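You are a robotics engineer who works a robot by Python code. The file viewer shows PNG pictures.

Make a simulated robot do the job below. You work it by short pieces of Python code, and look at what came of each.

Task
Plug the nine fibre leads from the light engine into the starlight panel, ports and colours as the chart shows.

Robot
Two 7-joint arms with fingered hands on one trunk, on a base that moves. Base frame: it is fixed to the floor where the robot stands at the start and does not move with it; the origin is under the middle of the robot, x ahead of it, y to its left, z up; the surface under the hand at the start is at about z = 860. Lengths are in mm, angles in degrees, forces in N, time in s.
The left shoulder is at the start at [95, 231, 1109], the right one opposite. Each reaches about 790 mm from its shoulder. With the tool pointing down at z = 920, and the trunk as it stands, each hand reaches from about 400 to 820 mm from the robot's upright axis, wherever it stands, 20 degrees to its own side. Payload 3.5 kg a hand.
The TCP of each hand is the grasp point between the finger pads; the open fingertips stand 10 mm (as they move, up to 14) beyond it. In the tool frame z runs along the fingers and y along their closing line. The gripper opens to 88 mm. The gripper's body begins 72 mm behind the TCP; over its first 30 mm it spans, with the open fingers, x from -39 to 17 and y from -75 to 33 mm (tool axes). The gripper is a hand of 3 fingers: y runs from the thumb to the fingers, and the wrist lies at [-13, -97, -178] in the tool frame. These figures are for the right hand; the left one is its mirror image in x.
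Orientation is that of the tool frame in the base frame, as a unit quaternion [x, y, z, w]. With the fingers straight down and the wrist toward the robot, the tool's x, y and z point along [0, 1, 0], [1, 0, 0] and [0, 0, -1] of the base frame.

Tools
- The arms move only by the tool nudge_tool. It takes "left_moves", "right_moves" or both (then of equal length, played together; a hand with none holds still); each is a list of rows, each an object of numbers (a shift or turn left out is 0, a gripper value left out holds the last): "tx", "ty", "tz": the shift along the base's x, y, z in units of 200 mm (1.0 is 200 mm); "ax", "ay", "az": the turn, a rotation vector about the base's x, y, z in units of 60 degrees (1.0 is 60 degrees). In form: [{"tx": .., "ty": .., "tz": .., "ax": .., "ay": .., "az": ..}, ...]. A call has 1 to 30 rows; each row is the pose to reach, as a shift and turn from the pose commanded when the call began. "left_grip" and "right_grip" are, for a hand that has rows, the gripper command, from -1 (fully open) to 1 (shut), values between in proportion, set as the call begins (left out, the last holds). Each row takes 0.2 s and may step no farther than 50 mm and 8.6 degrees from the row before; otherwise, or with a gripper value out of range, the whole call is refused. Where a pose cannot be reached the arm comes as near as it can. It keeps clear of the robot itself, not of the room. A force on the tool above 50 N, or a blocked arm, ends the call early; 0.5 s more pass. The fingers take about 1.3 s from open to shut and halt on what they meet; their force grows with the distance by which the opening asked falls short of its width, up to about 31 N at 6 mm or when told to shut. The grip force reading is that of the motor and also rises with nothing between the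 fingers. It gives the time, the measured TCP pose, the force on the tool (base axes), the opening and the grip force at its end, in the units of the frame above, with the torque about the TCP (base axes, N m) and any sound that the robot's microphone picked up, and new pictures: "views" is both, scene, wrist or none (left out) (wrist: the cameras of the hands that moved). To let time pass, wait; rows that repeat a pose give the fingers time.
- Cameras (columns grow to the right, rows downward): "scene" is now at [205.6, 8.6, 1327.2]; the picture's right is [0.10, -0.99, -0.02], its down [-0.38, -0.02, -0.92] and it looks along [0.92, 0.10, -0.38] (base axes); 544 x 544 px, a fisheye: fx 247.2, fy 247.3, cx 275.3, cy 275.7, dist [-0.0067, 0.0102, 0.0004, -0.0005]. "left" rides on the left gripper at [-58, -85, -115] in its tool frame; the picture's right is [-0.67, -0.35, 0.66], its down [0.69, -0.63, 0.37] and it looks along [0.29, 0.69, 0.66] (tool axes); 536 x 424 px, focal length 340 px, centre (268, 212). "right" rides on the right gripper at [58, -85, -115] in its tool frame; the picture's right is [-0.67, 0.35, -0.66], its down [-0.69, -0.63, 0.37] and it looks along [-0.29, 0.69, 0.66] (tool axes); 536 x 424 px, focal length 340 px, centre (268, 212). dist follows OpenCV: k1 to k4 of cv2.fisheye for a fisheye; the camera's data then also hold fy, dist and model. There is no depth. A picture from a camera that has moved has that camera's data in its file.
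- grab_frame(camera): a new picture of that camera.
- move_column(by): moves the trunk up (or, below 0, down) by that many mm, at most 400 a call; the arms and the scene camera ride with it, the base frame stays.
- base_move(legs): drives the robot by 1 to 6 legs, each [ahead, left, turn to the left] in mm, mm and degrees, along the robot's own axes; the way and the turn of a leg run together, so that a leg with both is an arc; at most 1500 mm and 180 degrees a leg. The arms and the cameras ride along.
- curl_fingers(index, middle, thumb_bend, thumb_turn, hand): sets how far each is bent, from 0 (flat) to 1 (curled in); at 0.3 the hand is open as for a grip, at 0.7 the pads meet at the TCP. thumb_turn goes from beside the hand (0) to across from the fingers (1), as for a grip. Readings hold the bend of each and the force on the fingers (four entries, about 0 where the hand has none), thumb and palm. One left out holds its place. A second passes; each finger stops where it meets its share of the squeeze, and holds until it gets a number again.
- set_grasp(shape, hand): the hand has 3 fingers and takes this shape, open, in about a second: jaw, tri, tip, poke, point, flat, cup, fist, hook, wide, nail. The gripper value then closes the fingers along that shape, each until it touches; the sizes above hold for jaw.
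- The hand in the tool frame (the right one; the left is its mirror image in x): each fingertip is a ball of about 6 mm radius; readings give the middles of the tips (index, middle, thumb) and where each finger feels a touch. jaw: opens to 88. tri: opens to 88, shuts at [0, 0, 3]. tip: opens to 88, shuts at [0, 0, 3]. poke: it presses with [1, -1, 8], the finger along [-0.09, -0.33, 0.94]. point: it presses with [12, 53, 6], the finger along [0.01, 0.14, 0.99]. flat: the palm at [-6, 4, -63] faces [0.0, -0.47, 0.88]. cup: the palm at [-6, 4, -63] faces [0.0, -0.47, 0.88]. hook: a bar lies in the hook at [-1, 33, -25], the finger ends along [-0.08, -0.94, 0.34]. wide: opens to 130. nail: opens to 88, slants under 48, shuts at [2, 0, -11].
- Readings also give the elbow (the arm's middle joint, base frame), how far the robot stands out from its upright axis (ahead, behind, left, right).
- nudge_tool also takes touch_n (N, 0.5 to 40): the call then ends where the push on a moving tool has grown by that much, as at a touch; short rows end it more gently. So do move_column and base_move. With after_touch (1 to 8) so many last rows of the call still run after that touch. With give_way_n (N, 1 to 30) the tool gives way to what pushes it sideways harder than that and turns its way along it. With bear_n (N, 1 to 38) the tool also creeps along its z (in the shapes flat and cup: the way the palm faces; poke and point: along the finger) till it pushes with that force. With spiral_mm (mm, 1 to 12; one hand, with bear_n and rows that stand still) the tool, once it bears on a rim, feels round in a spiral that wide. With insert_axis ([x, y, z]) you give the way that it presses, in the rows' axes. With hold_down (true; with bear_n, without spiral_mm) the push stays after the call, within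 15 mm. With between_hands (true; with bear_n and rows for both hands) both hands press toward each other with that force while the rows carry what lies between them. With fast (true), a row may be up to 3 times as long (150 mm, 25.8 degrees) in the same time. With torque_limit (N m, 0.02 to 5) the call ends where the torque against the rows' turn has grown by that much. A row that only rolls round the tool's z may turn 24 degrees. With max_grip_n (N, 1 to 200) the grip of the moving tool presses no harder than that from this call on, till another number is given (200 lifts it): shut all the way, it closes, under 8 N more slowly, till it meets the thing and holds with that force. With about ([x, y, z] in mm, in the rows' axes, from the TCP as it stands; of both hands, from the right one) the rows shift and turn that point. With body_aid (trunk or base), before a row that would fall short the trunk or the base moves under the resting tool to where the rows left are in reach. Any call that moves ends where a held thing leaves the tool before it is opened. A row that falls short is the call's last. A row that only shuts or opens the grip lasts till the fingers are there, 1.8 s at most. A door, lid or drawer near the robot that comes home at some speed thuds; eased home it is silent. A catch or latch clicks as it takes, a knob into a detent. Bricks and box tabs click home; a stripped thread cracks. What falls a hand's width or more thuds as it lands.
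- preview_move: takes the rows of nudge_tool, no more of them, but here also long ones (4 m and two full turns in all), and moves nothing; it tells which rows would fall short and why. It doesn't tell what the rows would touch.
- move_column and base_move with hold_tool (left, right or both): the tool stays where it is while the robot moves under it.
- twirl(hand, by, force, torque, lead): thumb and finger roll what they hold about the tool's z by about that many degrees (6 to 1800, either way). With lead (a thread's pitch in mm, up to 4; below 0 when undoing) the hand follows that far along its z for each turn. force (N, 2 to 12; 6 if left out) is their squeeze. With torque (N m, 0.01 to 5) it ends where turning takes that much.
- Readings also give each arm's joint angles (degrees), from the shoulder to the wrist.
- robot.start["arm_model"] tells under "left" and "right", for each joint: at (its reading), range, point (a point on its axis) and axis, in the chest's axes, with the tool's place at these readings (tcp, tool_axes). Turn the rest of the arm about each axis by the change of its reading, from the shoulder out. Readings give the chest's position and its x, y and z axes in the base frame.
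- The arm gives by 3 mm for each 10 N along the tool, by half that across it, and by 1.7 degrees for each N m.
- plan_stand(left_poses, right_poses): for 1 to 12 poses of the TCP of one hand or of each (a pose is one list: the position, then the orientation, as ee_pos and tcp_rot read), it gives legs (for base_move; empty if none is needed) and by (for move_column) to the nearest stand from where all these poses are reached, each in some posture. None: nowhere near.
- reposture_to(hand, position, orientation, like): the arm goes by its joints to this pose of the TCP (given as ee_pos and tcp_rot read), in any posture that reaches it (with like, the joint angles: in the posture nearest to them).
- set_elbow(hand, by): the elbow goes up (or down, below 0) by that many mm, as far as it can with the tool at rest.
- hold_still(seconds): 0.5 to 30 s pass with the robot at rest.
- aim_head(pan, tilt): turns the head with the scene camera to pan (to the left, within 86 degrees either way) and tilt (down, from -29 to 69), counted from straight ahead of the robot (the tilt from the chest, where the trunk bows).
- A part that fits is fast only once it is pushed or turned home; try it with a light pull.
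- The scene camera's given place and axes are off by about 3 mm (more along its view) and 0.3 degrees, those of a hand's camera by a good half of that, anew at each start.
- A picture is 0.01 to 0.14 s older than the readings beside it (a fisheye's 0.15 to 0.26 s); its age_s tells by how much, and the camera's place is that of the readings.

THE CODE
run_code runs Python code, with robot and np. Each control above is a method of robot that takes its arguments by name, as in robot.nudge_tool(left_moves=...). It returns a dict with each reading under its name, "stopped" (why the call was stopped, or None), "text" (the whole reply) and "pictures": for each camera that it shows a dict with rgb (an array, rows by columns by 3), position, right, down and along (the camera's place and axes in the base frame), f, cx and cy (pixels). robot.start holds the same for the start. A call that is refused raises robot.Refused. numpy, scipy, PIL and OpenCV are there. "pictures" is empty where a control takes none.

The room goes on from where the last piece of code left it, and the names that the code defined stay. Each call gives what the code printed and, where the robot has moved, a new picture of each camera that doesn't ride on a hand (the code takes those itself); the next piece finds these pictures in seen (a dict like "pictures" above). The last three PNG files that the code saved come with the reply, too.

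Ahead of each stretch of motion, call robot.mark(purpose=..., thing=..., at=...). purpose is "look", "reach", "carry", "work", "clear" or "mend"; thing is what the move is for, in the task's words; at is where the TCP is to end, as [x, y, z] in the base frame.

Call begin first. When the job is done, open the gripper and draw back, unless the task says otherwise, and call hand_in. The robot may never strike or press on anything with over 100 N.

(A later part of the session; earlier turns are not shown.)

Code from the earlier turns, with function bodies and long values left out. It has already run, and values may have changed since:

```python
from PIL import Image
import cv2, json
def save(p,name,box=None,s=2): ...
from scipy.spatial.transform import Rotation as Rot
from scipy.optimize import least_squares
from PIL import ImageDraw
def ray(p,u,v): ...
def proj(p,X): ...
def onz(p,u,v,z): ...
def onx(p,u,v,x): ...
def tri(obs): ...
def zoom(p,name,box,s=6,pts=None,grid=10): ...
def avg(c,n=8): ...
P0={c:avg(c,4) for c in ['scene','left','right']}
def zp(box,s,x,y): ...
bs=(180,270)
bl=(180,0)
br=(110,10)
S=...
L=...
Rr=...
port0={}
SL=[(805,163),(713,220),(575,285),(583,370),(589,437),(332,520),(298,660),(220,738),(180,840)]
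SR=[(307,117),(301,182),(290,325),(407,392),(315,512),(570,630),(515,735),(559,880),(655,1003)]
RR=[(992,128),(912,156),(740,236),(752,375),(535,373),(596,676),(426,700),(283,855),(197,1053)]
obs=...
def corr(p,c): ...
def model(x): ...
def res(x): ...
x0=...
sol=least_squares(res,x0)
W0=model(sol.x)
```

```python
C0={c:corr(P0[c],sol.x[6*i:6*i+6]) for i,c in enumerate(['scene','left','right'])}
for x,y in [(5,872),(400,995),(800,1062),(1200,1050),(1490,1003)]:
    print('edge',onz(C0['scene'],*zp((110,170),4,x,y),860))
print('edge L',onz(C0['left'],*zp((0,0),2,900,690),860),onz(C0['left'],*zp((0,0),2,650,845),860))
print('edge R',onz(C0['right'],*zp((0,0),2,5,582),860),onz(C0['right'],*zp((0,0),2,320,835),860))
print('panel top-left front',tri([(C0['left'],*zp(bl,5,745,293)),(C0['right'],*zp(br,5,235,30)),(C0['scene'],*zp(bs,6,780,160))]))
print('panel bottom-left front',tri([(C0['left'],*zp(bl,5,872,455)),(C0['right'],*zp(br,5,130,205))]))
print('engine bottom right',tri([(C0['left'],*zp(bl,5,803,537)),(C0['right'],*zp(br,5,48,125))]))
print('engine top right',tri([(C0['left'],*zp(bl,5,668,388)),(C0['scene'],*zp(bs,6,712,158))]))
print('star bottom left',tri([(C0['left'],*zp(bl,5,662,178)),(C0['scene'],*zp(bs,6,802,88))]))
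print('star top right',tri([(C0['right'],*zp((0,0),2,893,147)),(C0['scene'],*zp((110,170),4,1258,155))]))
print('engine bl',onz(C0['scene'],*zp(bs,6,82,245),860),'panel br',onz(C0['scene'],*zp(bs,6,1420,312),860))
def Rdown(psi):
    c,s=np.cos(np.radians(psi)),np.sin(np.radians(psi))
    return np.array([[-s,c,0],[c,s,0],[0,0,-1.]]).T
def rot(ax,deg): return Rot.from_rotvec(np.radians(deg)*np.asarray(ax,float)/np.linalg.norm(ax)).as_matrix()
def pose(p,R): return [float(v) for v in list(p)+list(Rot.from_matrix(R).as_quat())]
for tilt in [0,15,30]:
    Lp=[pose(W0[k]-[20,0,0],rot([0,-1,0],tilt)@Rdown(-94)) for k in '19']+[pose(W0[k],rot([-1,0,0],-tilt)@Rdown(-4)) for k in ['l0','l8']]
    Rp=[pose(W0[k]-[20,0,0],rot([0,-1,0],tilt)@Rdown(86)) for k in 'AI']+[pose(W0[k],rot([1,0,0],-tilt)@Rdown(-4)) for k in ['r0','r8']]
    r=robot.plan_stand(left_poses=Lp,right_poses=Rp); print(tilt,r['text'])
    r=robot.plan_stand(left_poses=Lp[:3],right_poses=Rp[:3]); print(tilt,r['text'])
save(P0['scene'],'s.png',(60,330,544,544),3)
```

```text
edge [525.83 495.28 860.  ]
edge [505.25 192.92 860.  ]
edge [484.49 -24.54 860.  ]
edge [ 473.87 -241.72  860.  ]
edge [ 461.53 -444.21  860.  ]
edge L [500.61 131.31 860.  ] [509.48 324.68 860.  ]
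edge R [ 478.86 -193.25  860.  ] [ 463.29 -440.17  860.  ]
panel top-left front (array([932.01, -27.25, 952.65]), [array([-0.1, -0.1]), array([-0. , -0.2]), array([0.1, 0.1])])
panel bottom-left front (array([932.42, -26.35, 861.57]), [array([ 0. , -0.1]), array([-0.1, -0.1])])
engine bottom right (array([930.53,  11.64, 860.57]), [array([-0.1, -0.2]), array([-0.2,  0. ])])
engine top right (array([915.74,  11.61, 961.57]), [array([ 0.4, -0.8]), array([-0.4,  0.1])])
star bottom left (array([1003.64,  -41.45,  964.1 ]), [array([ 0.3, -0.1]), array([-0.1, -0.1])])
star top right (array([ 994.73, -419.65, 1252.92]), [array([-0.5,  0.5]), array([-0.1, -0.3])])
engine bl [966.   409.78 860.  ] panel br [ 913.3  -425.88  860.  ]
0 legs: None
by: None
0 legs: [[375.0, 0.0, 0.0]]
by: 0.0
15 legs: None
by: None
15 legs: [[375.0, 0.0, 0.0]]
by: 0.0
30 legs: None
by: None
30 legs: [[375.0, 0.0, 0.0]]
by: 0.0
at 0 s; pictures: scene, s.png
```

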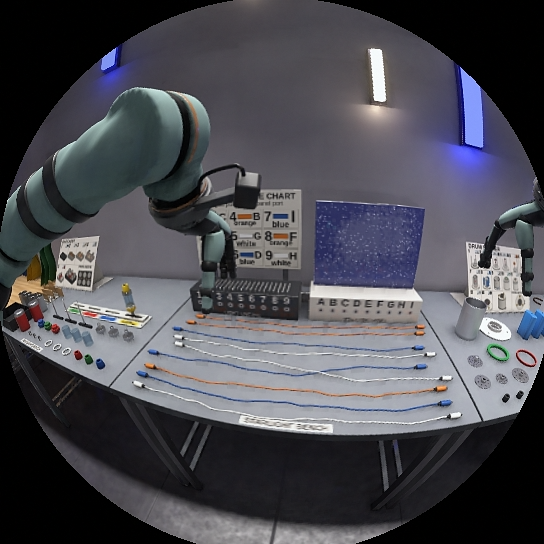

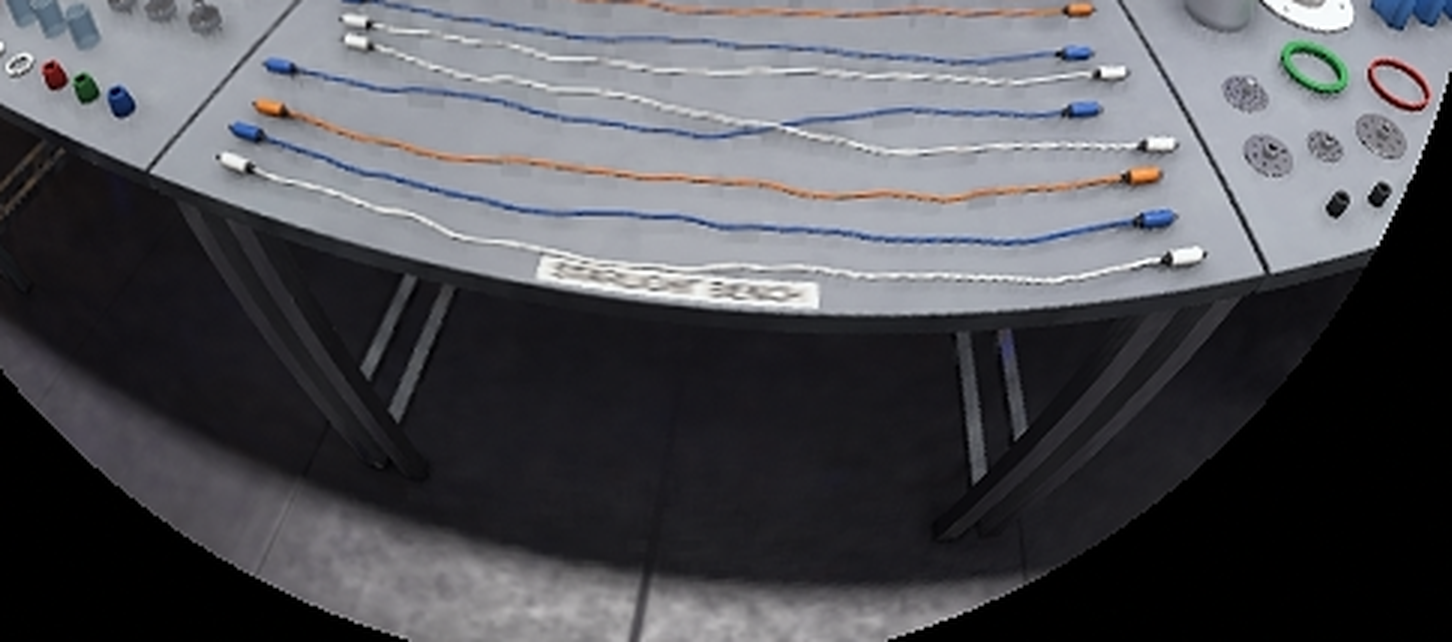

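```python
AM=robot.start['arm_model']
def fk(side,q,ch):
    m=AM[side]; R=np.eye(3); t=np.zeros(3); pts=[]; axs=[]
    for i in range(7):
        p=R@np.array(m['point'][i])+t; a=R@np.array(m['axis'][i]); a/=np.linalg.norm(a)
        pts.append(p); axs.append(a)
        th=np.radians(q[i]-m['at'][i]); K=np.array([[0,-a[2],a[1]],[a[2],0,-a[0]],[-a[1],a[0],0]])
        Ri=np.eye(3)+np.sin(th)*K+(1-np.cos(th))*K@K
        R=Ri@R; t=Ri@(t-p)+p
    cp,cR=ch
    return cp+cR@(R@np.array(m['tcp'])+t), cR@R@np.array(m['tool_axes']).T, np.array(pts)@cR.T+cp, np.array(axs)@cR.T
def chest(r): return np.array(r['chest position']),np.array(r['chest axes']).T
ch0=chest(robot.start)
def ik(side,q0,p,R,ch,n=60,marg=3):
    q=np.array(q0,float); rg=np.array(AM[side]['range']); lo,hi=rg[:,0]+marg,rg[:,1]-marg
    for _ in range(n):
        pp,RR_,pts,axs=fk(side,q,ch)
        e=np.r_[p-pp,200*Rot.from_matrix(R@RR_.T).as_rotvec()]
        if np.linalg.norm(e)<0.05: break
        J=np.vstack([np.cross(axs,pp-pts).T,200*axs.T])
        w=np.ones(7)
        for it in range(3):
            Jw=J*w; dq=w*(Jw.T@np.linalg.solve(Jw@Jw.T+100*np.eye(6),e))
            dq=np.degrees(dq); s=min(1,10/np.abs(dq).max()); dq*=s
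            bad=((q+dq<lo)&(dq<0))|((q+dq>hi)&(dq>0))
            if not bad.any(): break
            w[bad]=0
        q=np.clip(q+dq,lo,hi)
    return q,np.linalg.norm(e),pts
def interp(p0,R0,p1,R1,n):
    rv=Rot.from_matrix(R1@R0.T).as_rotvec()
    return [(p0+(p1-p0)*t,Rot.from_rotvec(rv*t).as_matrix()@R0) for t in np.linspace(0,1,n+1)[1:]]
np.set_printoptions(precision=0)
for dx in [220,260,300,340]:
  for tilt in [0,20]:
    ch=(ch0[0]+[dx,0,0],ch0[1]); print('dx',dx,'tilt',tilt)
    for side,sg,seq in [('left',1,['l0','4','l3','1','l3','9','l8']),('right',-1,['r0','B','r3','I','r3','A','r8'])]:
        q=np.array(AM[side]['at']); p,R,_,_=fk(side,q,ch)
        for k in seq:
            if k[0] in 'lr': p1=W0[k]; R1=rot([sg,0,0],tilt)@rot([0,-1,0],15 if k[1]=='0' else 0)@Rdown(-4)
            else: p1=W0[k]-[20,0,0]; R1=rot([0,-1,0],tilt)@Rdown(-4-90*sg)
            for pp,RR_ in interp(p,R,p1,R1,10): q,e,pts=ik(side,q,pp,RR_,ch)
            p,R=p1,R1
            print('  ',side,k,q,'err %.0f'%e,'elbow',pts[3])
```

```text
left 9 [102.  17. -84.  10. 160. -84. -71.] err 24 elbow [ 615.  182. 1090.]
   left l8 [  71.   60.   -1.   10.  103. -132.   -5.] err 276 elbow [ 531.  444. 1059.]
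   right r0 [  90.   80.  -98.   93. -161.   47. -123.] err 0 elbow [ 492. -479. 1131.]
   right B [ 122.   36. -142.   61. -146.  -43. -100.] err 0 elbow [ 600. -268. 1201.]
   right r3 [ 127.   87. -140.  122. -156.   61. -117.] err 0 elbow [ 450. -480. 1216.]
   right I [ 105.   60. -132.   40. -150.  -78. -101.] err 0 elbow [ 564. -401. 1147.]
   right r3 [ 120.   90. -130.  122. -156.   64. -122.] err 0 elbow [ 443. -490. 1200.]
   right A [ 122.   31. -141.   58. -148.  -42.  -96.] err 0 elbow [ 604. -242. 1196.]
   right r8 [ 110.  130. -137.  140. -160.   43. -136.] err 108 elbow [ 240. -522. 1153.]
dx 260 tilt 0
   left l0 [ 65.  76. -60.  90.  63. -41.  55.] err 0 elbow [ 518.  489. 1068.]
   left 4 [  95.   34.  -62.    8.  155. -117.  -60.] err 8 elbow [ 650.  307. 1088.]
   left l3 [  83.   47.   -1.    8.   83. -108.   -2.] err 150 elbow [ 621.  377. 1077.]
   left 1 [  91.   41.   25.    5.   71. -124.  -69.] err 41 elbow [ 636.  348. 1080.]
   left l3 [  84.   47.   -3.    5.   83. -106.   -4.] err 150 elbow [ 624.  374. 1084.]
   left 9 [ 100.   12.   -3.    5.   91. -108.  -50.] err 8 elbow [ 655.  182. 1106.]
   left l8 [  53.   67.   -5.    5.  151. -147.   -7.] err 256 elbow [ 515.  484. 1028.]
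   right r0 [  87.   90.  -97.   98. -147.   29. -113.] err 0 elbow [ 485. -505. 1143.]
   right B [ 118.   34. -137.   50. -152.  -69.  -71.] err 0 elbow [ 647. -264. 1180.]
   right r3 [ 131.  106. -143.  124. -139.   42. -124.] err 0 elbow [ 406. -519. 1188.]
   right I [  97.   50. -129.   15. -141. -114.  -70.] err 0 elbow [ 629. -366. 1098.]
   right r3 [ 131.  106. -142.  124. -139.   42. -124.] err 0 elbow [ 406. -519. 1188.]
   right A [ 118.   29. -138.   46. -150.  -68.  -68.] err 0 elbow [ 651. -236. 1173.]
   right r8 [  90.  141. -124.  138. -103.   19. -169.] err 89 elbow [ 227. -493. 1189.]
dx 260 tilt 20
   left l0 [ 71.  73. -66.  94.  50. -59.  63.] err 0 elbow [ 538.  475. 1071.]
   left 4 [ 84.  58. -63.  59. 141. -78. -67.] err 0 elbow [ 602.  409. 1081.]
   left l3 [ 80.  92. -81. 117.  67. -68.  71.] err 0 elbow [ 472.  510. 1139.]
   left 1 [ 87.  54. -64.  27. 156. -98. -83.] err 0 elbow [ 616.  389. 1085.]
   left l3 [ 85.  92. -87. 117.  67. -67.  71.] err 0 elbow [ 474.  508. 1146.]
   left 9 [ 94.  43. -73.  69. 126. -60. -47.] err 0 elbow [ 644.  327. 1092.]
   left l8 [-59.  84.  51. 141.  68. -63.  53.] err 36 elbow [ 250.  529. 1131.]
   right r0 [  79.   86.  -83.  101. -158.   52. -132.] err 11 elbow [ 498. -501. 1122.]
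   right B [ 128.   41. -142.   76. -147.  -34. -107.] err 0 elbow [ 625. -287. 1232.]
   right r3 [ 130.   94. -143.  130. -160.   65. -119.] err 3 elbow [ 458. -497. 1211.]
   right I [ 114.   69. -138.   60. -155.  -67. -108.] err 0 elbow [ 571. -429. 1186.]
   right r3 [ 131.   94. -144.  129. -158.   65. -119.] err 5 elbow [ 459. -495. 1213.]
   right A [ 127.   37. -139.   74. -152.  -31. -101.] err 0 elbow [ 631. -266. 1226.]
   right r8 [  77.  143. -122.  139. -160.    0. -120.] err 123 elbow [ 221. -476. 1220.]
dx 300 tilt 0
   left l0 [ 63.  83. -61. 100.  57. -41.  65.] err 0 elbow [ 530.  506. 1085.]
   left 4 [  86.   52.  -62.   48.  153. -104.  -49.] err 0 elbow [ 660.  381. 1080.]
   left l3 [ 66. 104. -72. 120.  77. -42.  58.] err 0 elbow [ 451.  525. 1159.]
   left 1 [  90.   48.  -62.   14.  160. -123.  -63.] err 11 elbow [ 673.  356. 1090.]
   left l3 [ 67. 105. -73. 120.  77. -42.  58.] err 0 elbow [ 451.  525. 1159.]
   left 9 [ 91.  38. -65.  59. 139. -85. -35.] err 0 elbow [ 689.  305. 1076.]
   left l8 [  63.  142. -100.  141.  -76.    7.  169.] err 27 elbow [ 289.  469. 1252.]
   right r0 [  89.   96. -100.  107. -155.   30. -105.] err 0 elbow [ 495. -515. 1155.]
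   right B [ 125.   40. -141.   69. -152.  -57.  -78.] err 0 elbow [ 671. -282. 1220.]
   right r3 [ 134.  117. -144.  131. -143.   49. -132.] err 0 elbow [ 396. -529. 1161.]
   right I [ 112.   64. -138.   51. -153.  -90.  -83.] err 0 elbow [ 628. -413. 1176.]
   right r3 [ 133.  117. -143.  132. -143.   49. -132.] err 0 elbow [ 396. -529. 1162.]
   right A [ 125.   35. -139.   66. -153.  -55.  -75.] err 0 elbow [ 676. -257. 1215.]
   right r8 [  66.  143. -133.  140. -102.  -24. -169.] err 88 elbow [ 270. -470. 1239.]
dx 300 tilt 20
   left l0 [ 69.  79. -67. 105.  48. -62.  70.] err 0 elbow [ 553.  493. 1084.]
   left 4 [ 83.  67. -68.  75. 141. -69. -65.] err 0 elbow [ 614.  444. 1096.]
   left l3 [ 80.  98. -83. 126.  64. -69.  75.] err 0 elbow [ 485.  518. 1152.]
   left 1 [ 82.  69. -70.  55. 157. -85. -81.] err 0 elbow [ 606.  451. 1098.]
   left l3 [ 84.  98. -88. 126.  64. -68.  76.] err 0 elbow [ 486.  516. 1156.]
   left 9 [ 95.  50. -78.  83. 121. -53. -40.] err 0 elbow [ 673.  356. 1108.]
   left l8 [-59.  71.  52. 141.  78. -60.  34.] err 55 elbow [ 231.  511. 1105.]
   right r0 [  59.   91.  -60.  108. -153.   54. -142.] err 25 elbow [ 500. -519. 1123.]
   right B [ 132.   46. -143.   89. -147.  -25. -114.] err 0 elbow [ 650. -305. 1253.]
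   right r3 [  36.  104.  -40.  138. -161.   79. -135.] err 3 elbow [ 438. -531. 1146.]
   right I [ 121.   76. -144.   74. -159.  -59. -112.] err 0 elbow [ 579. -449. 1210.]
   right r3 [  36.  104.  -40.  138. -161.   78. -136.] err 4 elbow [ 438. -531. 1147.]
   right A [ 133.   39. -143.   87. -140.  -24. -115.] err 0 elbow [ 656. -270. 1255.]
   right r8 [  64.  141. -113.  141. -161.    2. -116.] err 126 elbow [ 286. -473. 1246.]
dx 340 tilt 0
   left l0 [ 60.  90. -63. 110.  51. -40.  74.] err 0 elbow [ 543.  517. 1105.]
   left 4 [ 84.  63. -66.  67. 153. -93. -48.] err 0 elbow [ 669.  426. 1090.]
   left l3 [ 67. 111. -76. 127.  71. -38.  62.] err 0 elbow [ 461.  524. 1179.]
   left 1 [  82.   62.  -60.   43.  161. -116.  -56.] err 0 elbow [ 670.  425. 1082.]
   left l3 [ 57. 111. -66. 127.  71. -38.  62.] err 0 elbow [ 461.  524. 1179.]
   left 9 [ 87.  43. -62.  75. 133. -82. -26.] err 0 elbow [ 717.  340. 1066.]
   left l8 [ 24. 143. -87. 140.  66.  31.  13.] err 40 elbow [ 381.  452. 1293.]
   right r0 [  78.  103.  -91.  116. -160.   32. -103.] err 0 elbow [ 501. -524. 1157.]
   right B [ 129.   45. -140.   83. -158.  -47.  -80.] err 0 elbow [ 695. -304. 1244.]
   right r3 [ 133.  129. -141.  138. -145.   55. -142.] err 0 elbow [ 382. -529. 1129.]
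   right I [ -59.  144.   37.   65. -159.  -78.  -87.] err 20 elbow [ 602. -435. 1198.]
   right r3 [   9.  133.  -33.  138. -160.   25.  -81.] err 0 elbow [ 462. -472. 1271.]
   right A [ -62.  143.   68.  117. -115.   15. -169.] err 130 elbow [ 603. -433. 1200.]
   right r8 [ -59.   63.   44.  140. -123.   59. -169.] err 117 elbow [ 235. -493. 1085.]
dx 340 tilt 20
   left l0 [ 67.  85. -69. 114.  46. -64.  77.] err 0 elbow [ 569.  506. 1099.]
   left 4 [ 83.  75. -72.  89. 140. -62. -64.] err 0 elbow [ 626.  469. 1113.]
   left l3 [ 79. 104. -86. 134.  61. -68.  79.] err 0 elbow [ 496.  523. 1164.]
   left 1 [ 82.  79. -75.  71. 158. -76. -82.] err 0 elbow [ 608.  482. 1117.]
   left l3 [ 83. 104. -90. 134.  61. -68.  79.] err 0 elbow [ 497.  522. 1166.]
   left 9 [ 97.  55. -82.  95. 115. -48. -32.] err 0 elbow [ 701.  377. 1123.]
   left l8 [  47.  144. -100.  139.   75.   12.    1.] err 83 elbow [ 350.  454. 1282.]
   right r0 [  36.   95.  -36.  116. -156.   57. -143.] err 26 elbow [ 501. -531. 1118.]
   right B [ 135.   49. -144.  101. -143.  -18. -123.] err 0 elbow [ 675. -319. 1270.]
   right r3 [ 128.  110. -140.  139. -160.   70. -133.] err 26 elbow [ 464. -525. 1177.]
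   right I [ -48.  144.   20.   77. -145.  -60. -119.] err 0 elbow [ 590. -433. 1224.]
   right r3 [ -12.  133.   -5.  141. -161.   58. -100.] err 7 elbow [ 503. -467. 1261.]
   right A [ -62.  144.   65.  114. -132.    7. -162.] err 91 elbow [ 608. -429. 1199.]
   right r8 [ -63.   53.   30.  139. -147.   35. -169.] err 147 elbow [ 192. -459. 1072.]
at 0 s; pictures: none, as the robot has not moved
```

```python
robot.mark(purpose='look',thing='bench and fibre leads',at=robot.start['left_ee_pos'])
r=robot.aim_head(pan=0,tilt=43)
print(r['text'])
P1=avg('scene',4); print({k:v for k,v in P1.items() if k!='rgb'})
im=P1['rgb'].astype(float)/255
save((im**0.6*255).astype(np.uint8),'s.png',None,2.5)
```

```text
time: 1.4
left_ee_pos: [483.9, 110.7, 1192.2]
left_tcp_rot: [0.707, 0.708, -0.001, -0.001]
left_ft_force: [0.0, -0.8, -0.5]
left_torque: [0.0, -0.01, 0.02]
left_grip_width: 87.7
left_grip_force: 0.2
left_shape: jaw
left_bend: [0.3, 0.3, 0.3, 0.97]
left_finger forces: [0.0, 0.0, 0.0, 0.0, 0.0, 0.0]
left_fingertips: [[-5.3, 49.3, 2.4], [9.0, 50.0, 3.3], [-0.1, -49.8, 1.4]]
left_joint angles: [129.3, 64.6, -67.9, 104.7, 132.1, -118.2, 109.6]
left_elbow: [301.1, 380.7, 1269.6]
right_ee_pos: [457.6, -282.3, 1230.2]
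right_tcp_rot: [0.707, 0.707, -0.001, -0.001]
right_ft_force: [-0.3, -0.5, -0.5]
right_torque: [0.01, -0.03, 0.04]
right_grip_width: 87.6
right_grip_force: 0.1
right_shape: jaw
right_bend: [0.3, 0.3, 0.3, 0.97]
right_finger forces: [0.1, 0.0, 0.0, 0.0, 0.0, 0.1]
right_fingertips: [[5.2, 49.4, 1.7], [-9.1, 49.7, 3.7], [0.4, -49.8, 1.3]]
right_joint angles: [140.9, 91.8, -81.4, 105.0, -115.4, 113.5, -172.5]
right_elbow: [192.2, -476.6, 1259.0]
trunk travel left (down, up): [-170.0, 285.0]
robot x, y, heading: [-0.1, -0.5, -0.0]
stands out: [547.0, 231.0, 443.0, 545.0]
chest position: [37.1, -1.3, 1089.1]
chest axes: [[0.9765, 0.0001, -0.2157], [0.0, 1.0, 0.0006], [0.2157, -0.0006, 0.9765]]
head pan, tilt: [0.0, 43.0]
{'position': array([ 185.,   -1., 1279.]), 'right': array([-0., -1., -0.]), 'down': array([-1.,  0., -1.]), 'along': array([ 1.,  0., -1.]), 'f': 247.2, 'cx': 275.3, 'cy': 275.7, 'fy': 247.3, 'dist': array([-0.,  0.,  0., -0.]), 'model': 'fisheye', 'age_s': 0.165}
at 1 s; pictures: scene, s.png
```

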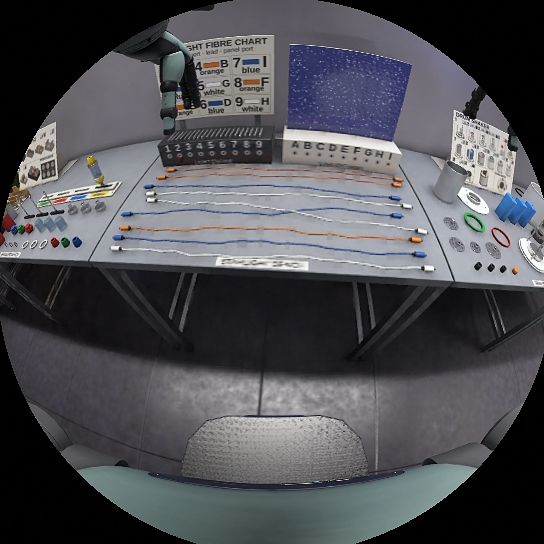

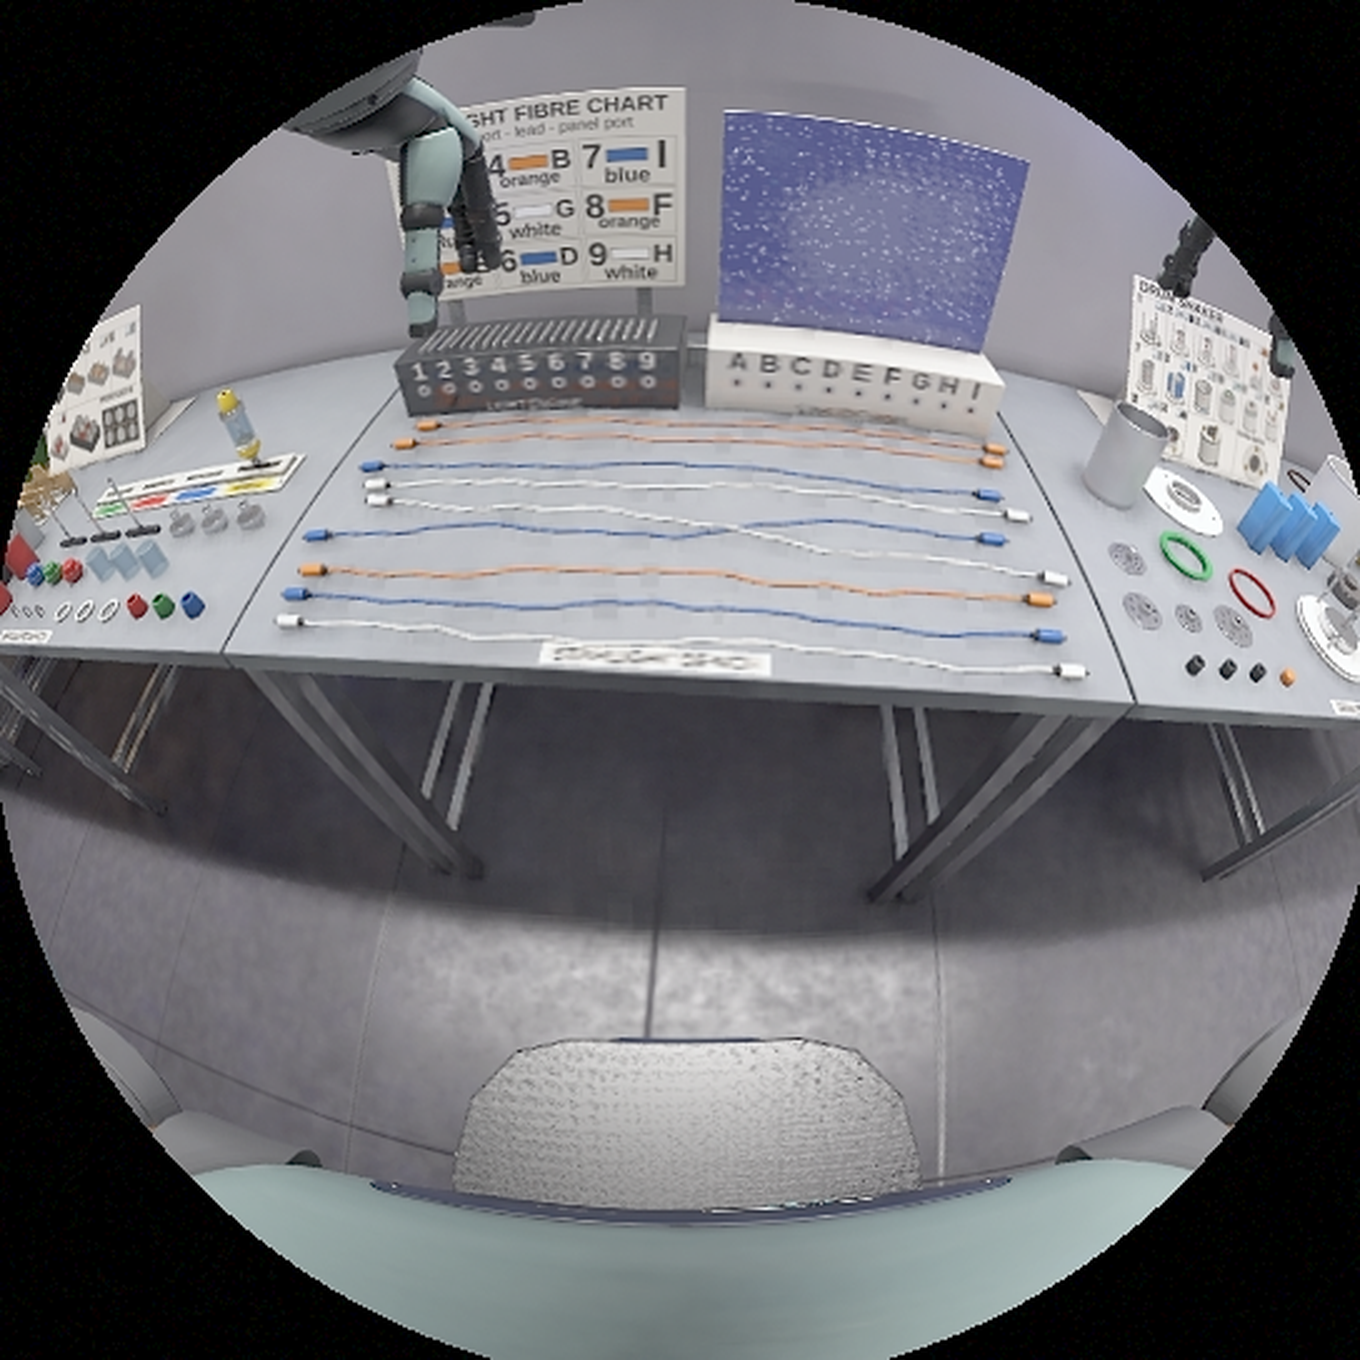

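```python
print(onz(P1,275,415,200),onz(P1,275,487,860),onz(P1,182,470,200),onz(P1,368,470,200))
print('legs',onz(P1,190,350,0),onz(P1,350,360,0))
def ikn(side,q0,p,R,ch,n=40,marg=2,g=0.3):
    # IK with null-space push away from limits
    rg=np.array(AM[side]['range']); mid=rg.mean(1); half=(rg[:,1]-rg[:,0])/2
    q,e,pts=ik(side,q0,p,R,ch)
    for _ in range(n):
        pp,RR_,pts,axs=fk(side,q,ch)
        J=np.vstack([np.cross(axs,pp-pts).T,200*axs.T]); nv=np.linalg.svd(J)[2][-1]
        u=(q-mid)/half; gr=u**5/half*100
        st=np.clip(-(gr@nv)*10,-3,3)
        if abs(st)<0.05: break
        q,e,pts=ik(side,q+st*nv,p,R,ch,n=8)
    return q,e,pts
rng=np.random.default_rng(0)
ch=(ch0[0]+[290,0,0],ch0[1]); tilt=12
for side,sg,seq in [('left',1,['l1','1','9','l5','l8']),('right',-1,['r1','I','A','r5','r8'])]:
    for k in seq:
        if k[0] in 'lr': p1=W0[k]; R1=rot([sg,0,0],tilt)@rot([0,1,0],25 if k[1]=='8' else 0)@Rdown(-4)
        else: p1=W0[k]-[20,0,0]; R1=rot([0,-1,0],tilt)@Rdown(-4-90*sg)
        found=[]
        for t in range(14):
            q0=np.r_[70,70,-70,80,rng.uniform(-150,150,3)]
            q,e,pts=ikn(side,q0,p1,R1,ch,n=25)
            if e<1 and not any(np.abs(q[4:]-f[4:]).max()<50 for f in found): found.append(q); print(side,k,q,'elbow',pts[3])
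```

```text
[228.   1. 200.] [ 78.  -0. 860.] [-52. 388. 200.] [ -51. -385.  200.]
legs [567. 472.   0.] [ 513. -403.    0.]
left l1 [ 107.   83. -114.  100. -130.   46. -140.] elbow [ 552.  474. 1178.]
left l1 [ 73.  83. -68. 101.  76. -64.  58.] elbow [ 535.  497. 1106.]
left 1 [  79.   53.  -35.   32.  138. -115.  -65.] elbow [ 639.  396. 1062.]
left 1 [ 85.  57. -62.  33. -90. 105.  41.] elbow [ 637.  403. 1085.]
left 1 [ 104.   56. -130.   33. -151.  -95.  -92.] elbow [ 647.  382. 1136.]
left 9 [104.  45. -91.  71. -65.  56.  99.] elbow [ 672.  325. 1137.]
left 9 [ 77.  32. -36.  70. 110. -94. -28.] elbow [ 665.  305. 1004.]
left 9 [ 74.  -7.  26.  70. 143. 143.  42.] elbow [636. 146. 950.]
left 9 [ 128.   33. -142.   70. -149.  -47.  -93.] elbow [ 662.  244. 1228.]
left l5 [ 54. 120. -69. 133.  58. -40.  67.] elbow [ 380.  515. 1207.]
left l5 [  38.  121.  -54.  132. -142.   37. -129.] elbow [ 387.  508. 1219.]
right r1 [ 103.   91. -110.  111. -142.   55. -131.] elbow [ 514. -498. 1173.]
right r1 [ 46.  84. -37. 110.  72. -78.  68.] elbow [ 491. -519. 1065.]
right I [ 62.  33.  31.  63. 152. 165.  12.] elbow [ 623. -365.  956.]
right I [ 96.  77. -99.  64. -50.  76.  56.] elbow [ 575. -466. 1145.]
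right I [ 115.   71. -136.   63. -161.  -72.  -97.] elbow [ 593. -436. 1190.]
right I [  58.   58.  -12.   62.  131. -114.  -46.] elbow [ 578. -453. 1006.]
right A [ 96.  49. -80.  77. 130. -56. -36.] elbow [ 664. -354. 1112.]
right A [ 70.  -7.  26.  76. 144. 141.  50.] elbow [ 628. -150.  935.]
right A [ 114.   48. -110.   77.  -44.   41.  102.] elbow [ 663. -327. 1181.]
right A [ 130.   36. -143.   76. -147.  -38.  -95.] elbow [ 656. -258. 1238.]
right A [  81.   43.  -52.   77. -108.   75.  113.] elbow [ 661. -349. 1040.]
at 1 s; pictures: none, as the robot has not moved
```

```python
np.set_printoptions(precision=1)
robot.mark(purpose='look',thing='room between robot and bench',at=robot.start['left_ee_pos'])
r=robot.aim_head(pan=0,tilt=53)
P2=avg('scene',4); print(P1['position'],P2['position'])
def rect(p,z,xr,yr,res):
    xs=np.arange(xr[1],xr[0],-res); ys=np.arange(yr[1],yr[0],-res)
    X,Y=np.meshgrid(xs,ys,indexing='ij'); return warp(p,np.stack([X,Y,np.full_like(X,z,dtype=float)],-1))
def projv(p,X):
    d=np.asarray(X,float)-p['position']; x,y,z=d@p['right'],d@p['down'],d@p['along']
    if p.get('model')=='fisheye':
        r=np.hypot(x,y)+1e-9; t=np.arctan2(r,z); k=p['dist']; td=t*(1+k[0]*t**2+k[1]*t**4+k[2]*t**6+k[3]*t**8)
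        return np.stack([p['cx']+p['f']*td*x/r,p['cy']+p['fy']*td*y/r],-1)
    return np.stack([p['cx']+p['f']*x/z,p['cy']+p['f']*y/z],-1)
def warp(p,X):
    uv=projv(p,X).astype(np.float32); return cv2.remap(p['rgb'],uv[...,0],uv[...,1],cv2.INTER_CUBIC)
for z in [0,100,200,300,400,500,600,700,800]:
    U,V=np.meshgrid(np.arange(175,375),np.arange(408,440))
    X=np.array([[onz(P1,u,v,z) for u in range(175,375)] for v in range(408,440)])
    a=warp(P1,X).astype(float).mean(2); b=warp(P2,X).astype(float).mean(2)
    hp=lambda a:a-cv2.GaussianBlur(a,(0,0),3)
    print(z,round(np.corrcoef(hp(a).ravel(),hp(b).ravel())[0,1],3))
```

```text
[ 185.1   -0.8 1278.8] [ 173.6   -0.8 1267.3]
0 -0.093
100 -0.105
200 -0.117
300 -0.13
400 -0.152
500 -0.197
600 -0.206
700 -0.114
800 0.443
at 2 s; pictures: scene
```

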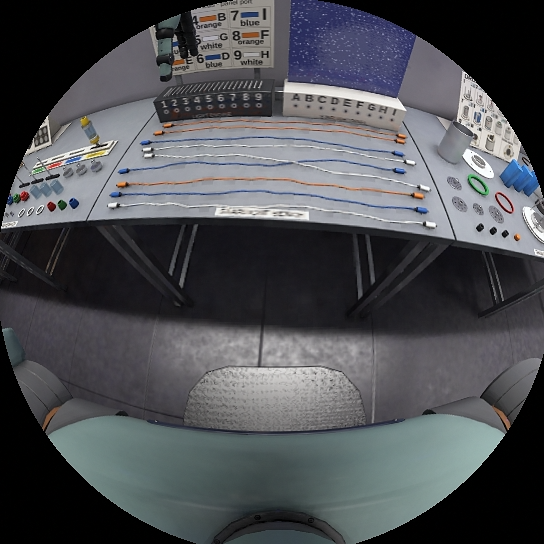

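```python
def scan(us,vs,zs):
    D=np.array([[ray(P1,u,v) for u in us] for v in vs]); out=[]
    for z in zs:
        X=P1['position']+D*((z-P1['position'][2])/D[...,2])[...,None]
        a=warp(P1,X).astype(float).mean(2); b=warp(P2,X).astype(float).mean(2)
        hp=lambda a:a-cv2.GaussianBlur(a,(0,0),3)
        out.append((z,round(np.corrcoef(hp(a).ravel(),hp(b).ravel())[0,1],2)))
    return out
print('front',scan(range(175,375),range(408,425),range(700,1100,25)))
print('tex',scan(range(200,350),range(425,445),range(700,1100,25)))
print('tex2',scan(range(200,350),range(445,470),range(700,1100,25)))
print('floor/legs',scan(range(150,400),range(300,400),range(-400,700,100)))
print('table',scan(range(150,400),range(200,265),range(700,1000,25)))
print('chest',scan(range(160,380),range(475,495),range(900,1250,25)))
zoom(P1,'s.png',(150,390,400,510),6);zoom(P2,'l.png',(150,340,400,460),6)
```

```text
front [(700, np.float64(-0.12)), (725, np.float64(-0.0)), (750, np.float64(0.17)), (775, np.float64(0.36)), (800, np.float64(0.55)), (825, np.float64(0.69)), (850, np.float64(0.71)), (875, np.float64(0.54)), (900, np.float64(0.23)), (925, np.float64(-0.07)), (950, np.float64(-0.13)), (975, np.float64(-0.13)), (1000, np.float64(-0.1)), (1025, np.float64(-0.06)), (1050, np.float64(-0.04)), (1075, np.float64(0.04))]
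tex [(700, np.float64(-0.1)), (725, np.float64(-0.1)), (750, np.float64(-0.08)), (775, np.float64(-0.05)), (800, np.float64(-0.02)), (825, np.float64(0.02)), (850, np.float64(0.04)), (875, np.float64(0.04)), (900, np.float64(0.04)), (925, np.float64(0.03)), (950, np.float64(0.01)), (975, np.float64(-0.0)), (1000, np.float64(-0.0)), (1025, np.float64(-0.04)), (1050, np.float64(-0.02)), (1075, np.float64(0.01))]
tex2 [(700, np.float64(0.03)), (725, np.float64(0.03)), (750, np.float64(0.02)), (775, np.float64(0.01)), (800, np.float64(0.01)), (825, np.float64(0.0)), (850, np.float64(0.01)), (875, np.float64(0.03)), (900, np.float64(0.04)), (925, np.float64(0.03)), (950, np.float64(0.02)), (975, np.float64(0.01)), (1000, np.float64(0.01)), (1025, np.float64(0.06)), (1050, np.float64(0.01)), (1075, np.float64(0.01))]
floor/legs [(-400, np.float64(0.84)), (-300, np.float64(0.86)), (-200, np.float64(0.87)), (-100, np.float64(0.88)), (0, np.float64(0.9)), (100, np.float64(0.9)), (200, np.float64(0.91)), (300, np.float64(0.9)), (400, np.float64(0.88)), (500, np.float64(0.83)), (600, np.float64(0.74))]
table [(700, np.float64(-0.23)), (725, np.float64(-0.18)), (750, np.float64(-0.08)), (775, np.float64(0.08)), (800, np.float64(0.3)), (825, np.float64(0.53)), (850, np.float64(0.72)), (875, np.float64(0.74)), (900, np.float64(0.52)), (925, np.float64(0.11)), (950, np.float64(-0.21)), (975, np.float64(-0.24))]
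chest [(900, np.float64(-0.17)), (925, np.float64(-0.19)), (950, np.float64(-0.21)), (975, np.float64(-0.18)), (1000, np.float64(-0.1)), (1025, np.float64(0.09)), (1050, np.float64(0.28)), (1075, np.float64(0.38)), (1100, np.float64(0.27)), (1125, np.float64(-0.05)), (1150, np.float64(-0.13)), (1175, np.float64(-0.03)), (1200, np.float64(-0.04)), (1225, np.float64(0.01))]
at 2 s; pictures: s.png, l.png
```

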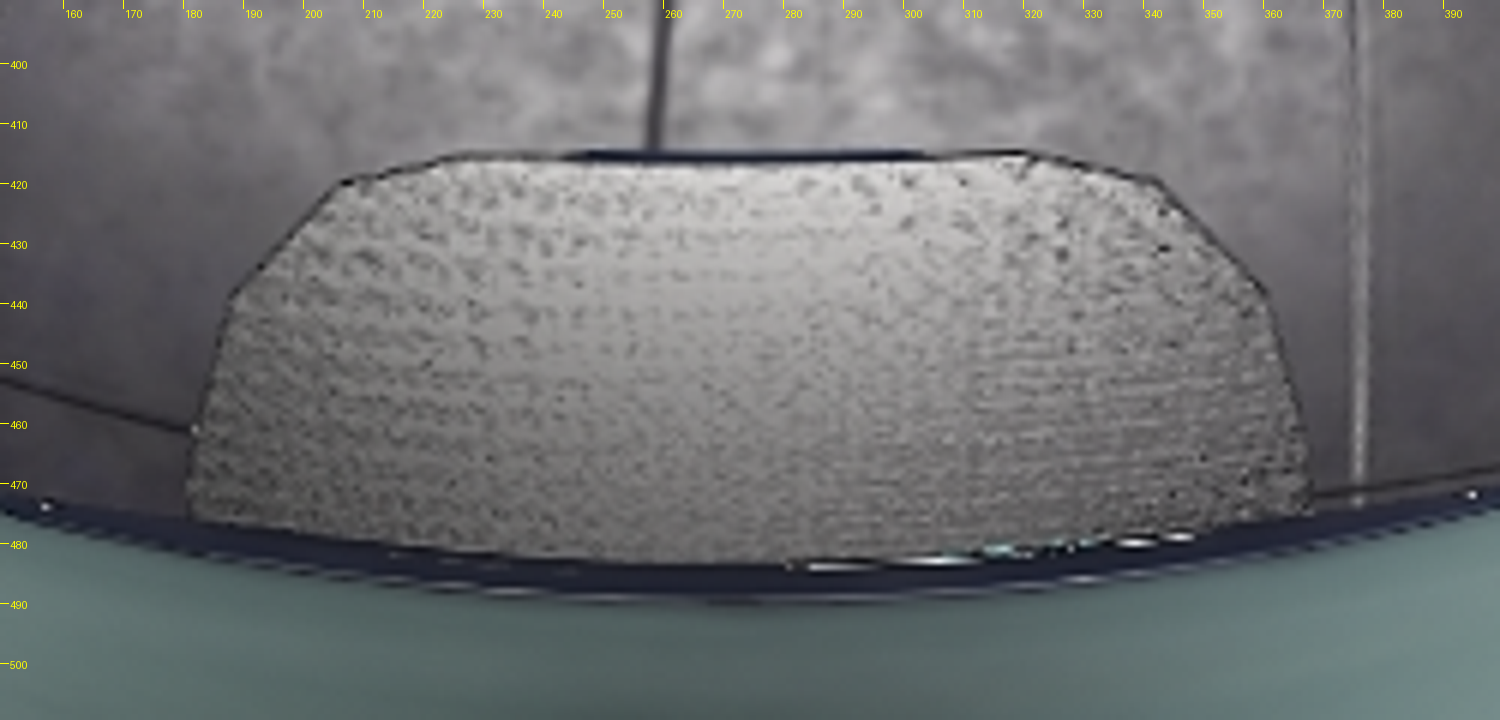

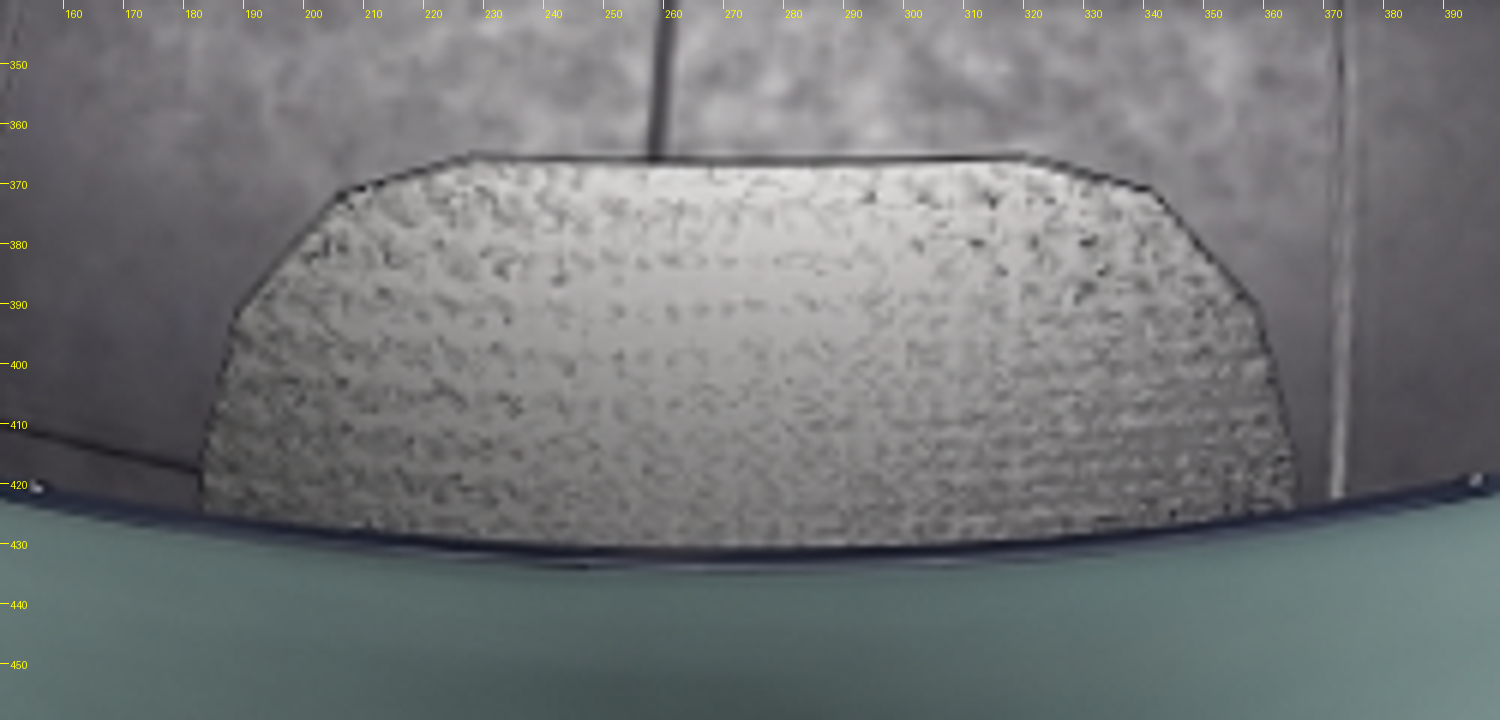

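```python
def row(dp,rv=(0,0,0)):
    return dict(tx=float(dp[0])/200,ty=float(dp[1])/200,tz=float(dp[2])/200,ax=float(np.degrees(rv[0]))/60,ay=float(np.degrees(rv[1]))/60,az=float(np.degrees(rv[2]))/60)
pl=np.array(r['left_ee_pos'])
for X in [760,790,820,850,880,920]:
    rr=robot.preview_move(left_moves=[row(np.array([X,230,905])-pl)])
    print(X,rr['text'][:600]); print()
for X in [790,820,850]:
    print(X,robot.plan_stand(left_poses=[pose([X,230,905],Rdown(0))])['text'])
```

```text
760 every row is in reach
left fingertips at the last pose, as now bent (base frame): [[807.0, 226.0, 905.0], [808.0, 240.0, 904.0], [708.0, 231.0, 906.0]]

790 left hand would fall short: row 1 (row 1: the arm is stretched; short by 6.0 mm and 0.0 degrees; the last pose is in reach with the trunk moved by -150.0 mm; with body_aid the robot looks for a place from which the rows are in reach)
left fingertips at the last pose, as now bent (base frame): [[837.0, 226.0, 905.0], [838.0, 240.0, 904.0], [738.0, 231.0, 906.0]]

820 left hand would fall short: row 1 (row 1: the arm is stretched; short by 46.0 mm and 0.0 degrees; the last pose is in reach with the trunk moved by -100.0 mm; with body_aid the robot looks for a place from which the rows are in reach)
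left fingertips at the last pose, as now bent (base frame): [[867.0, 226.0, 905.0], [868.0, 240.0, 904.0], [768.0, 231.0, 906.0]]

850 left hand would fall short: row 1 (row 1: the arm is stretched; short by 85.0 mm and 0.0 degrees; no clear posture reaches the last pose from here; it does with the base 100.0 mm ahead and 0.0 to the left and the trunk moved by -150.0; with body_aid the robot looks for a place from which the rows are in reach)
left fingertips at the last pose, as now bent (base frame): [[897.0, 226.0, 905.0], [898.0, 240.0, 904.0], [798.0, 231.0, 906.0]]

880 left hand would fall short: row 1 (row 1: the arm is stretched; short by 123.0 mm and 0.0 degrees; no clear posture reaches the last pose from here; it does with the base 100.0 mm ahead and 0.0 to the left and the trunk moved by -150.0; with body_aid the robot looks for a place from which the rows are in reach)
left fingertips at the last pose, as now bent (base frame): [[927.0, 226.0, 905.0], [928.0, 240.0, 904.0], [828.0, 231.0, 906.0]]

920 left hand would fall short: row 1 (row 1: the arm is stretched; short by 171.0 mm and 0.0 degrees; no clear posture reaches the last pose from here; it does with the base 200.0 mm ahead and 0.0 to the left; with body_aid the robot looks for a place from which the rows are in reach)
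left fingertips at the last pose, as now bent (base frame): [[967.0, 226.0, 905.0], [968.0, 240.0, 904.0], [868.0, 231.0, 906.0]]

790 legs: [[150.0, 0.0, 0.0]]
by: 0.0
820 legs: [[150.0, 0.0, 0.0]]
by: -100.0
850 legs: [[150.0, 0.0, 0.0]]
by: -100.0
at 2 s; pictures: scene
```

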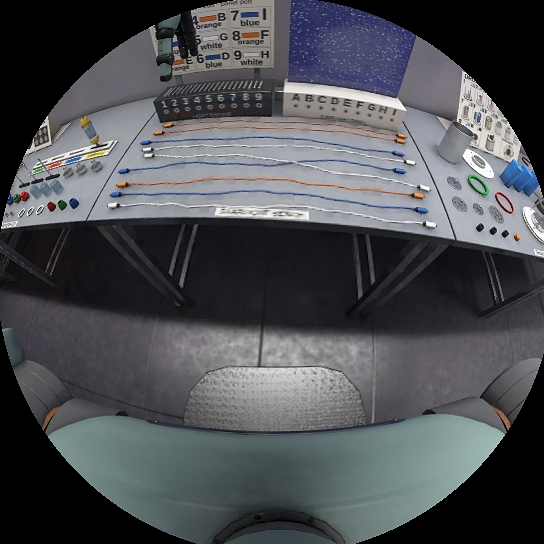

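```python
SG={'left':1,'right':-1}
TILT=15
def Rgrasp(side,a,roll=0,tilt=None):
    t=TILT if tilt is None else tilt
    a=np.asarray(a,float); a=a/np.linalg.norm(a)
    z=np.array([0,0,-1.]); z=z-(z@a)*a; z/=np.linalg.norm(z)
    x=SG[side]*a; y=np.cross(z,x)
    c,s=np.cos(np.radians(roll)),np.sin(np.radians(roll))
    z,y=c*z+s*y,c*y-s*z
    c,s=np.cos(np.radians(t)),np.sin(np.radians(t))
    z2=c*z+s*a; x2=np.cross(y,z2)
    return np.array([x2,y,z2]).T
def dirv(deg): return np.array([np.cos(np.radians(deg)),np.sin(np.radians(deg)),0])
ST=dict(r)
def upd(r):
    global ST
    ST=r; return r
def cur(side): return np.array(ST[side+'_ee_pos']),Rot.from_quat(ST[side+'_tcp_rot']).as_matrix()
def brief(r=None,sides=('left','right')):
    r=r or ST
    print('t',r['time'],'stopped:',r['stopped'],'| base',r['robot x, y, heading'],'chest',r['chest position'])
    for s in sides: print(' ',s,r[s+'_ee_pos'],'F',r[s+'_ft_force'],'w',r[s+'_grip_width'],'gf',r[s+'_grip_force'],'q',r[s+'_joint angles'],'elb',r[s+'_elbow'])
    known=set(robot.start.keys())
    for l in r['text'].split('\n'):
        if l.split(':')[0] not in known: print('  >',l)
Rr0=Rgrasp('right',dirv(-90),15); pr0=np.array([560,-420,1030.])
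q,e,pts=ikn('right',[60,70,-55,80,75,-80,60],pr0,Rr0,ch0); print(q,e,pts[3])
ch=(np.array([255,33,0])+rot([0,0,1],-4)@ch0[0],rot([0,0,1],-4)@ch0[1])
for side,seq in [('left',['l0','4','l1','3','l2','6','l3','1','l4','9','l5','2','l6','8','l7','7','l8']),('right',['r0','B','r1','E','r2','D','r3','C','r5','H','r4','A','r6','F','r7','I','r8'])]:
    qq=np.array(AM[side]['at']) if side=='left' else q
    p,R,_,_=fk(side,qq,ch)
    for k in seq:
        if k[0] in 'lr': p1=W0[k]; R1=Rgrasp(side,dirv(-4+90*SG[side]),15 if k[1]=='0' else 0)
        else: p1=W0[k]-[18,0,0]; R1=Rgrasp(side,dirv(-4),-12 if k in '12HI' else 0)
        for pp,RR_ in interp(p,R,p1,R1,6): qq,e,pts=ikn(side,qq,pp,RR_,ch,n=3)
        p,R=p1,R1
        print('  ',side,k,qq.round(),'err %.0f'%e,'elbow',pts[3].round())
```

```text
[ 62.5  99.7 -40.2 113.3  78.7 -70.2  62. ] 0.0013519474046510581 [ 169.1 -522.9 1154. ]
   left l0 [ 71.  77. -68.  99.  49. -60.  77.] err 0 elbow [ 551.  500. 1083.]
   left 4 [ 82.  58. -59.  58. 142. -83. -61.] err 0 elbow [ 622.  421. 1075.]
   left l1 [ 77.  82. -74.  99.  73. -66.  64.] err 0 elbow [ 543.  505. 1111.]
   left 3 [ 79.  58. -52.  52. 142. -90. -63.] err 0 elbow [ 619.  425. 1067.]
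   left l2 [ 64.  91. -62. 108.  71. -65.  63.] err 0 elbow [ 494.  534. 1115.]
   left 6 [ 80.  51. -53.  64. 129. -80. -49.] err 0 elbow [ 636.  393. 1056.]
   left l3 [ 60.  95. -59. 121.  69. -69.  73.] err 0 elbow [ 475.  541. 1124.]
   left 1 [  81.   58.  -50.   43.  134. -100.  -66.] err 0 elbow [ 621.  423. 1076.]
   left l4 [ 54.  97. -54. 129.  67. -74.  80.] err 0 elbow [ 463.  546. 1126.]
   left 9 [ 84.  38. -52.  64. 117. -77. -37.] err 0 elbow [ 658.  324. 1046.]
   left l5 [ 41. 118. -55. 134.  56. -49.  78.] err 0 elbow [ 395.  540. 1204.]
   left 2 [ 79.  57. -46.  52. 129. -98. -58.] err 0 elbow [ 621.  422. 1066.]
   left l6 [ -3. 144. -28. 141.  18. -32. 125.] err 15 elbow [ 439.  450. 1304.]
   left 8 [-60. 143.  64.  99. 154. -22. -76.] err 130 elbow [ 548.  443. 1204.]
   left l7 [-59.  86.  51. 140.  67. -61.  60.] err 26 elbow [ 290.  563. 1135.]
   left 7 [-60. 143.  63.  96. 153. -25. -75.] err 114 elbow [ 547.  445. 1204.]
   left l8 [-60.  79.  52. 140.  77. -59.  46.] err 54 elbow [ 255.  557. 1123.]
   right r0 [ 56.  74. -48.  93.  51. -60.  62.] err 0 elbow [ 467. -477. 1044.]
   right B [ 85.  41. -55.  62. 122. -76. -42.] err 0 elbow [ 610. -326. 1054.]
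   right r1 [ 71.  79. -64.  96.  73. -70.  60.] err 0 elbow [ 479. -475. 1089.]
   right E [ 79.  52. -50.  61. 131. -84. -52.] err 0 elbow [ 579. -382. 1054.]
   right r2 [ 63.  87. -59. 117.  70. -77.  76.] err 0 elbow [ 437. -494. 1101.]
   right D [ 81.  49. -51.  62. 127. -81. -48.] err 0 elbow [ 588. -366. 1052.]
   right r3 [ 57.  96. -56. 122.  68. -70.  74.] err 0 elbow [ 397. -504. 1124.]
   right C [ 82.  45. -52.  63. 124. -79. -44.] err 0 elbow [ 599. -348. 1050.]
   right r5 [ 35. 118. -48. 141.  54. -54.  87.] err 0 elbow [ 326. -487. 1209.]
   right H [ 78.  55. -43.  52. 126. -99. -56.] err 0 elbow [ 568. -398. 1059.]
   right r4 [ 45.  94. -43. 136.  69. -85.  88.] err 0 elbow [ 390. -507. 1106.]
   right A [ 83.  33. -46.  60. 112. -81. -37.] err 0 elbow [ 618. -292. 1034.]
   right r6 [-63. 104.  54. 141.  61. -67.  84.] err 14 elbow [ 305. -502. 1169.]
   right F [-63. 143.  62.  84. 157. -37. -78.] err 83 elbow [ 489. -418. 1196.]
   right r7 [ -4. 144. -33. 136. 154.  13. -36.] err 77 elbow [ 380. -408. 1302.]
   right I [-60. 141.  53.  76. 157. -46. -84.] err 78 elbow [ 478. -425. 1201.]
   right r8 [-59.  79.  52. 141.  79. -60.  47.] err 66 elbow [ 184. -488. 1122.]
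at 2 s; pictures: none, as the robot has not moved
```

```python
robot.mark(purpose='reach',thing='first orange fibre lead',at=[float(v) for v in pr0])
ps=pose(pr0,Rr0)
r=upd(robot.reposture_to(hand='right',position=ps[:3],orientation=ps[3:],like=[float(v) for v in q])); brief()
P3={c:avg(c,4) for c in ['scene','right']}
save(P3['right'],'r.png')
```

```text
t 6.7 stopped: None | base [-0.1, -0.5, -0.0] chest [37.0, -1.0, 1090.1]
  left [483.5, 110.3, 1192.8] F [-0.4, 0.7, 0.1] w 87.7 gf 0.1 q [129.2, 64.6, -67.9, 104.8, 132.1, -118.1, 109.6] elb [300.8, 379.9, 1273.3]
  right [559.0, -420.3, 1029.2] F [0.5, -0.9, 0.1] w 87.5 gf 0.1 q [61.6, 100.3, -38.9, 114.1, 79.2, -70.7, 62.1] elb [168.4, -524.8, 1155.4]
at 7 s; pictures: scene, r.png
```

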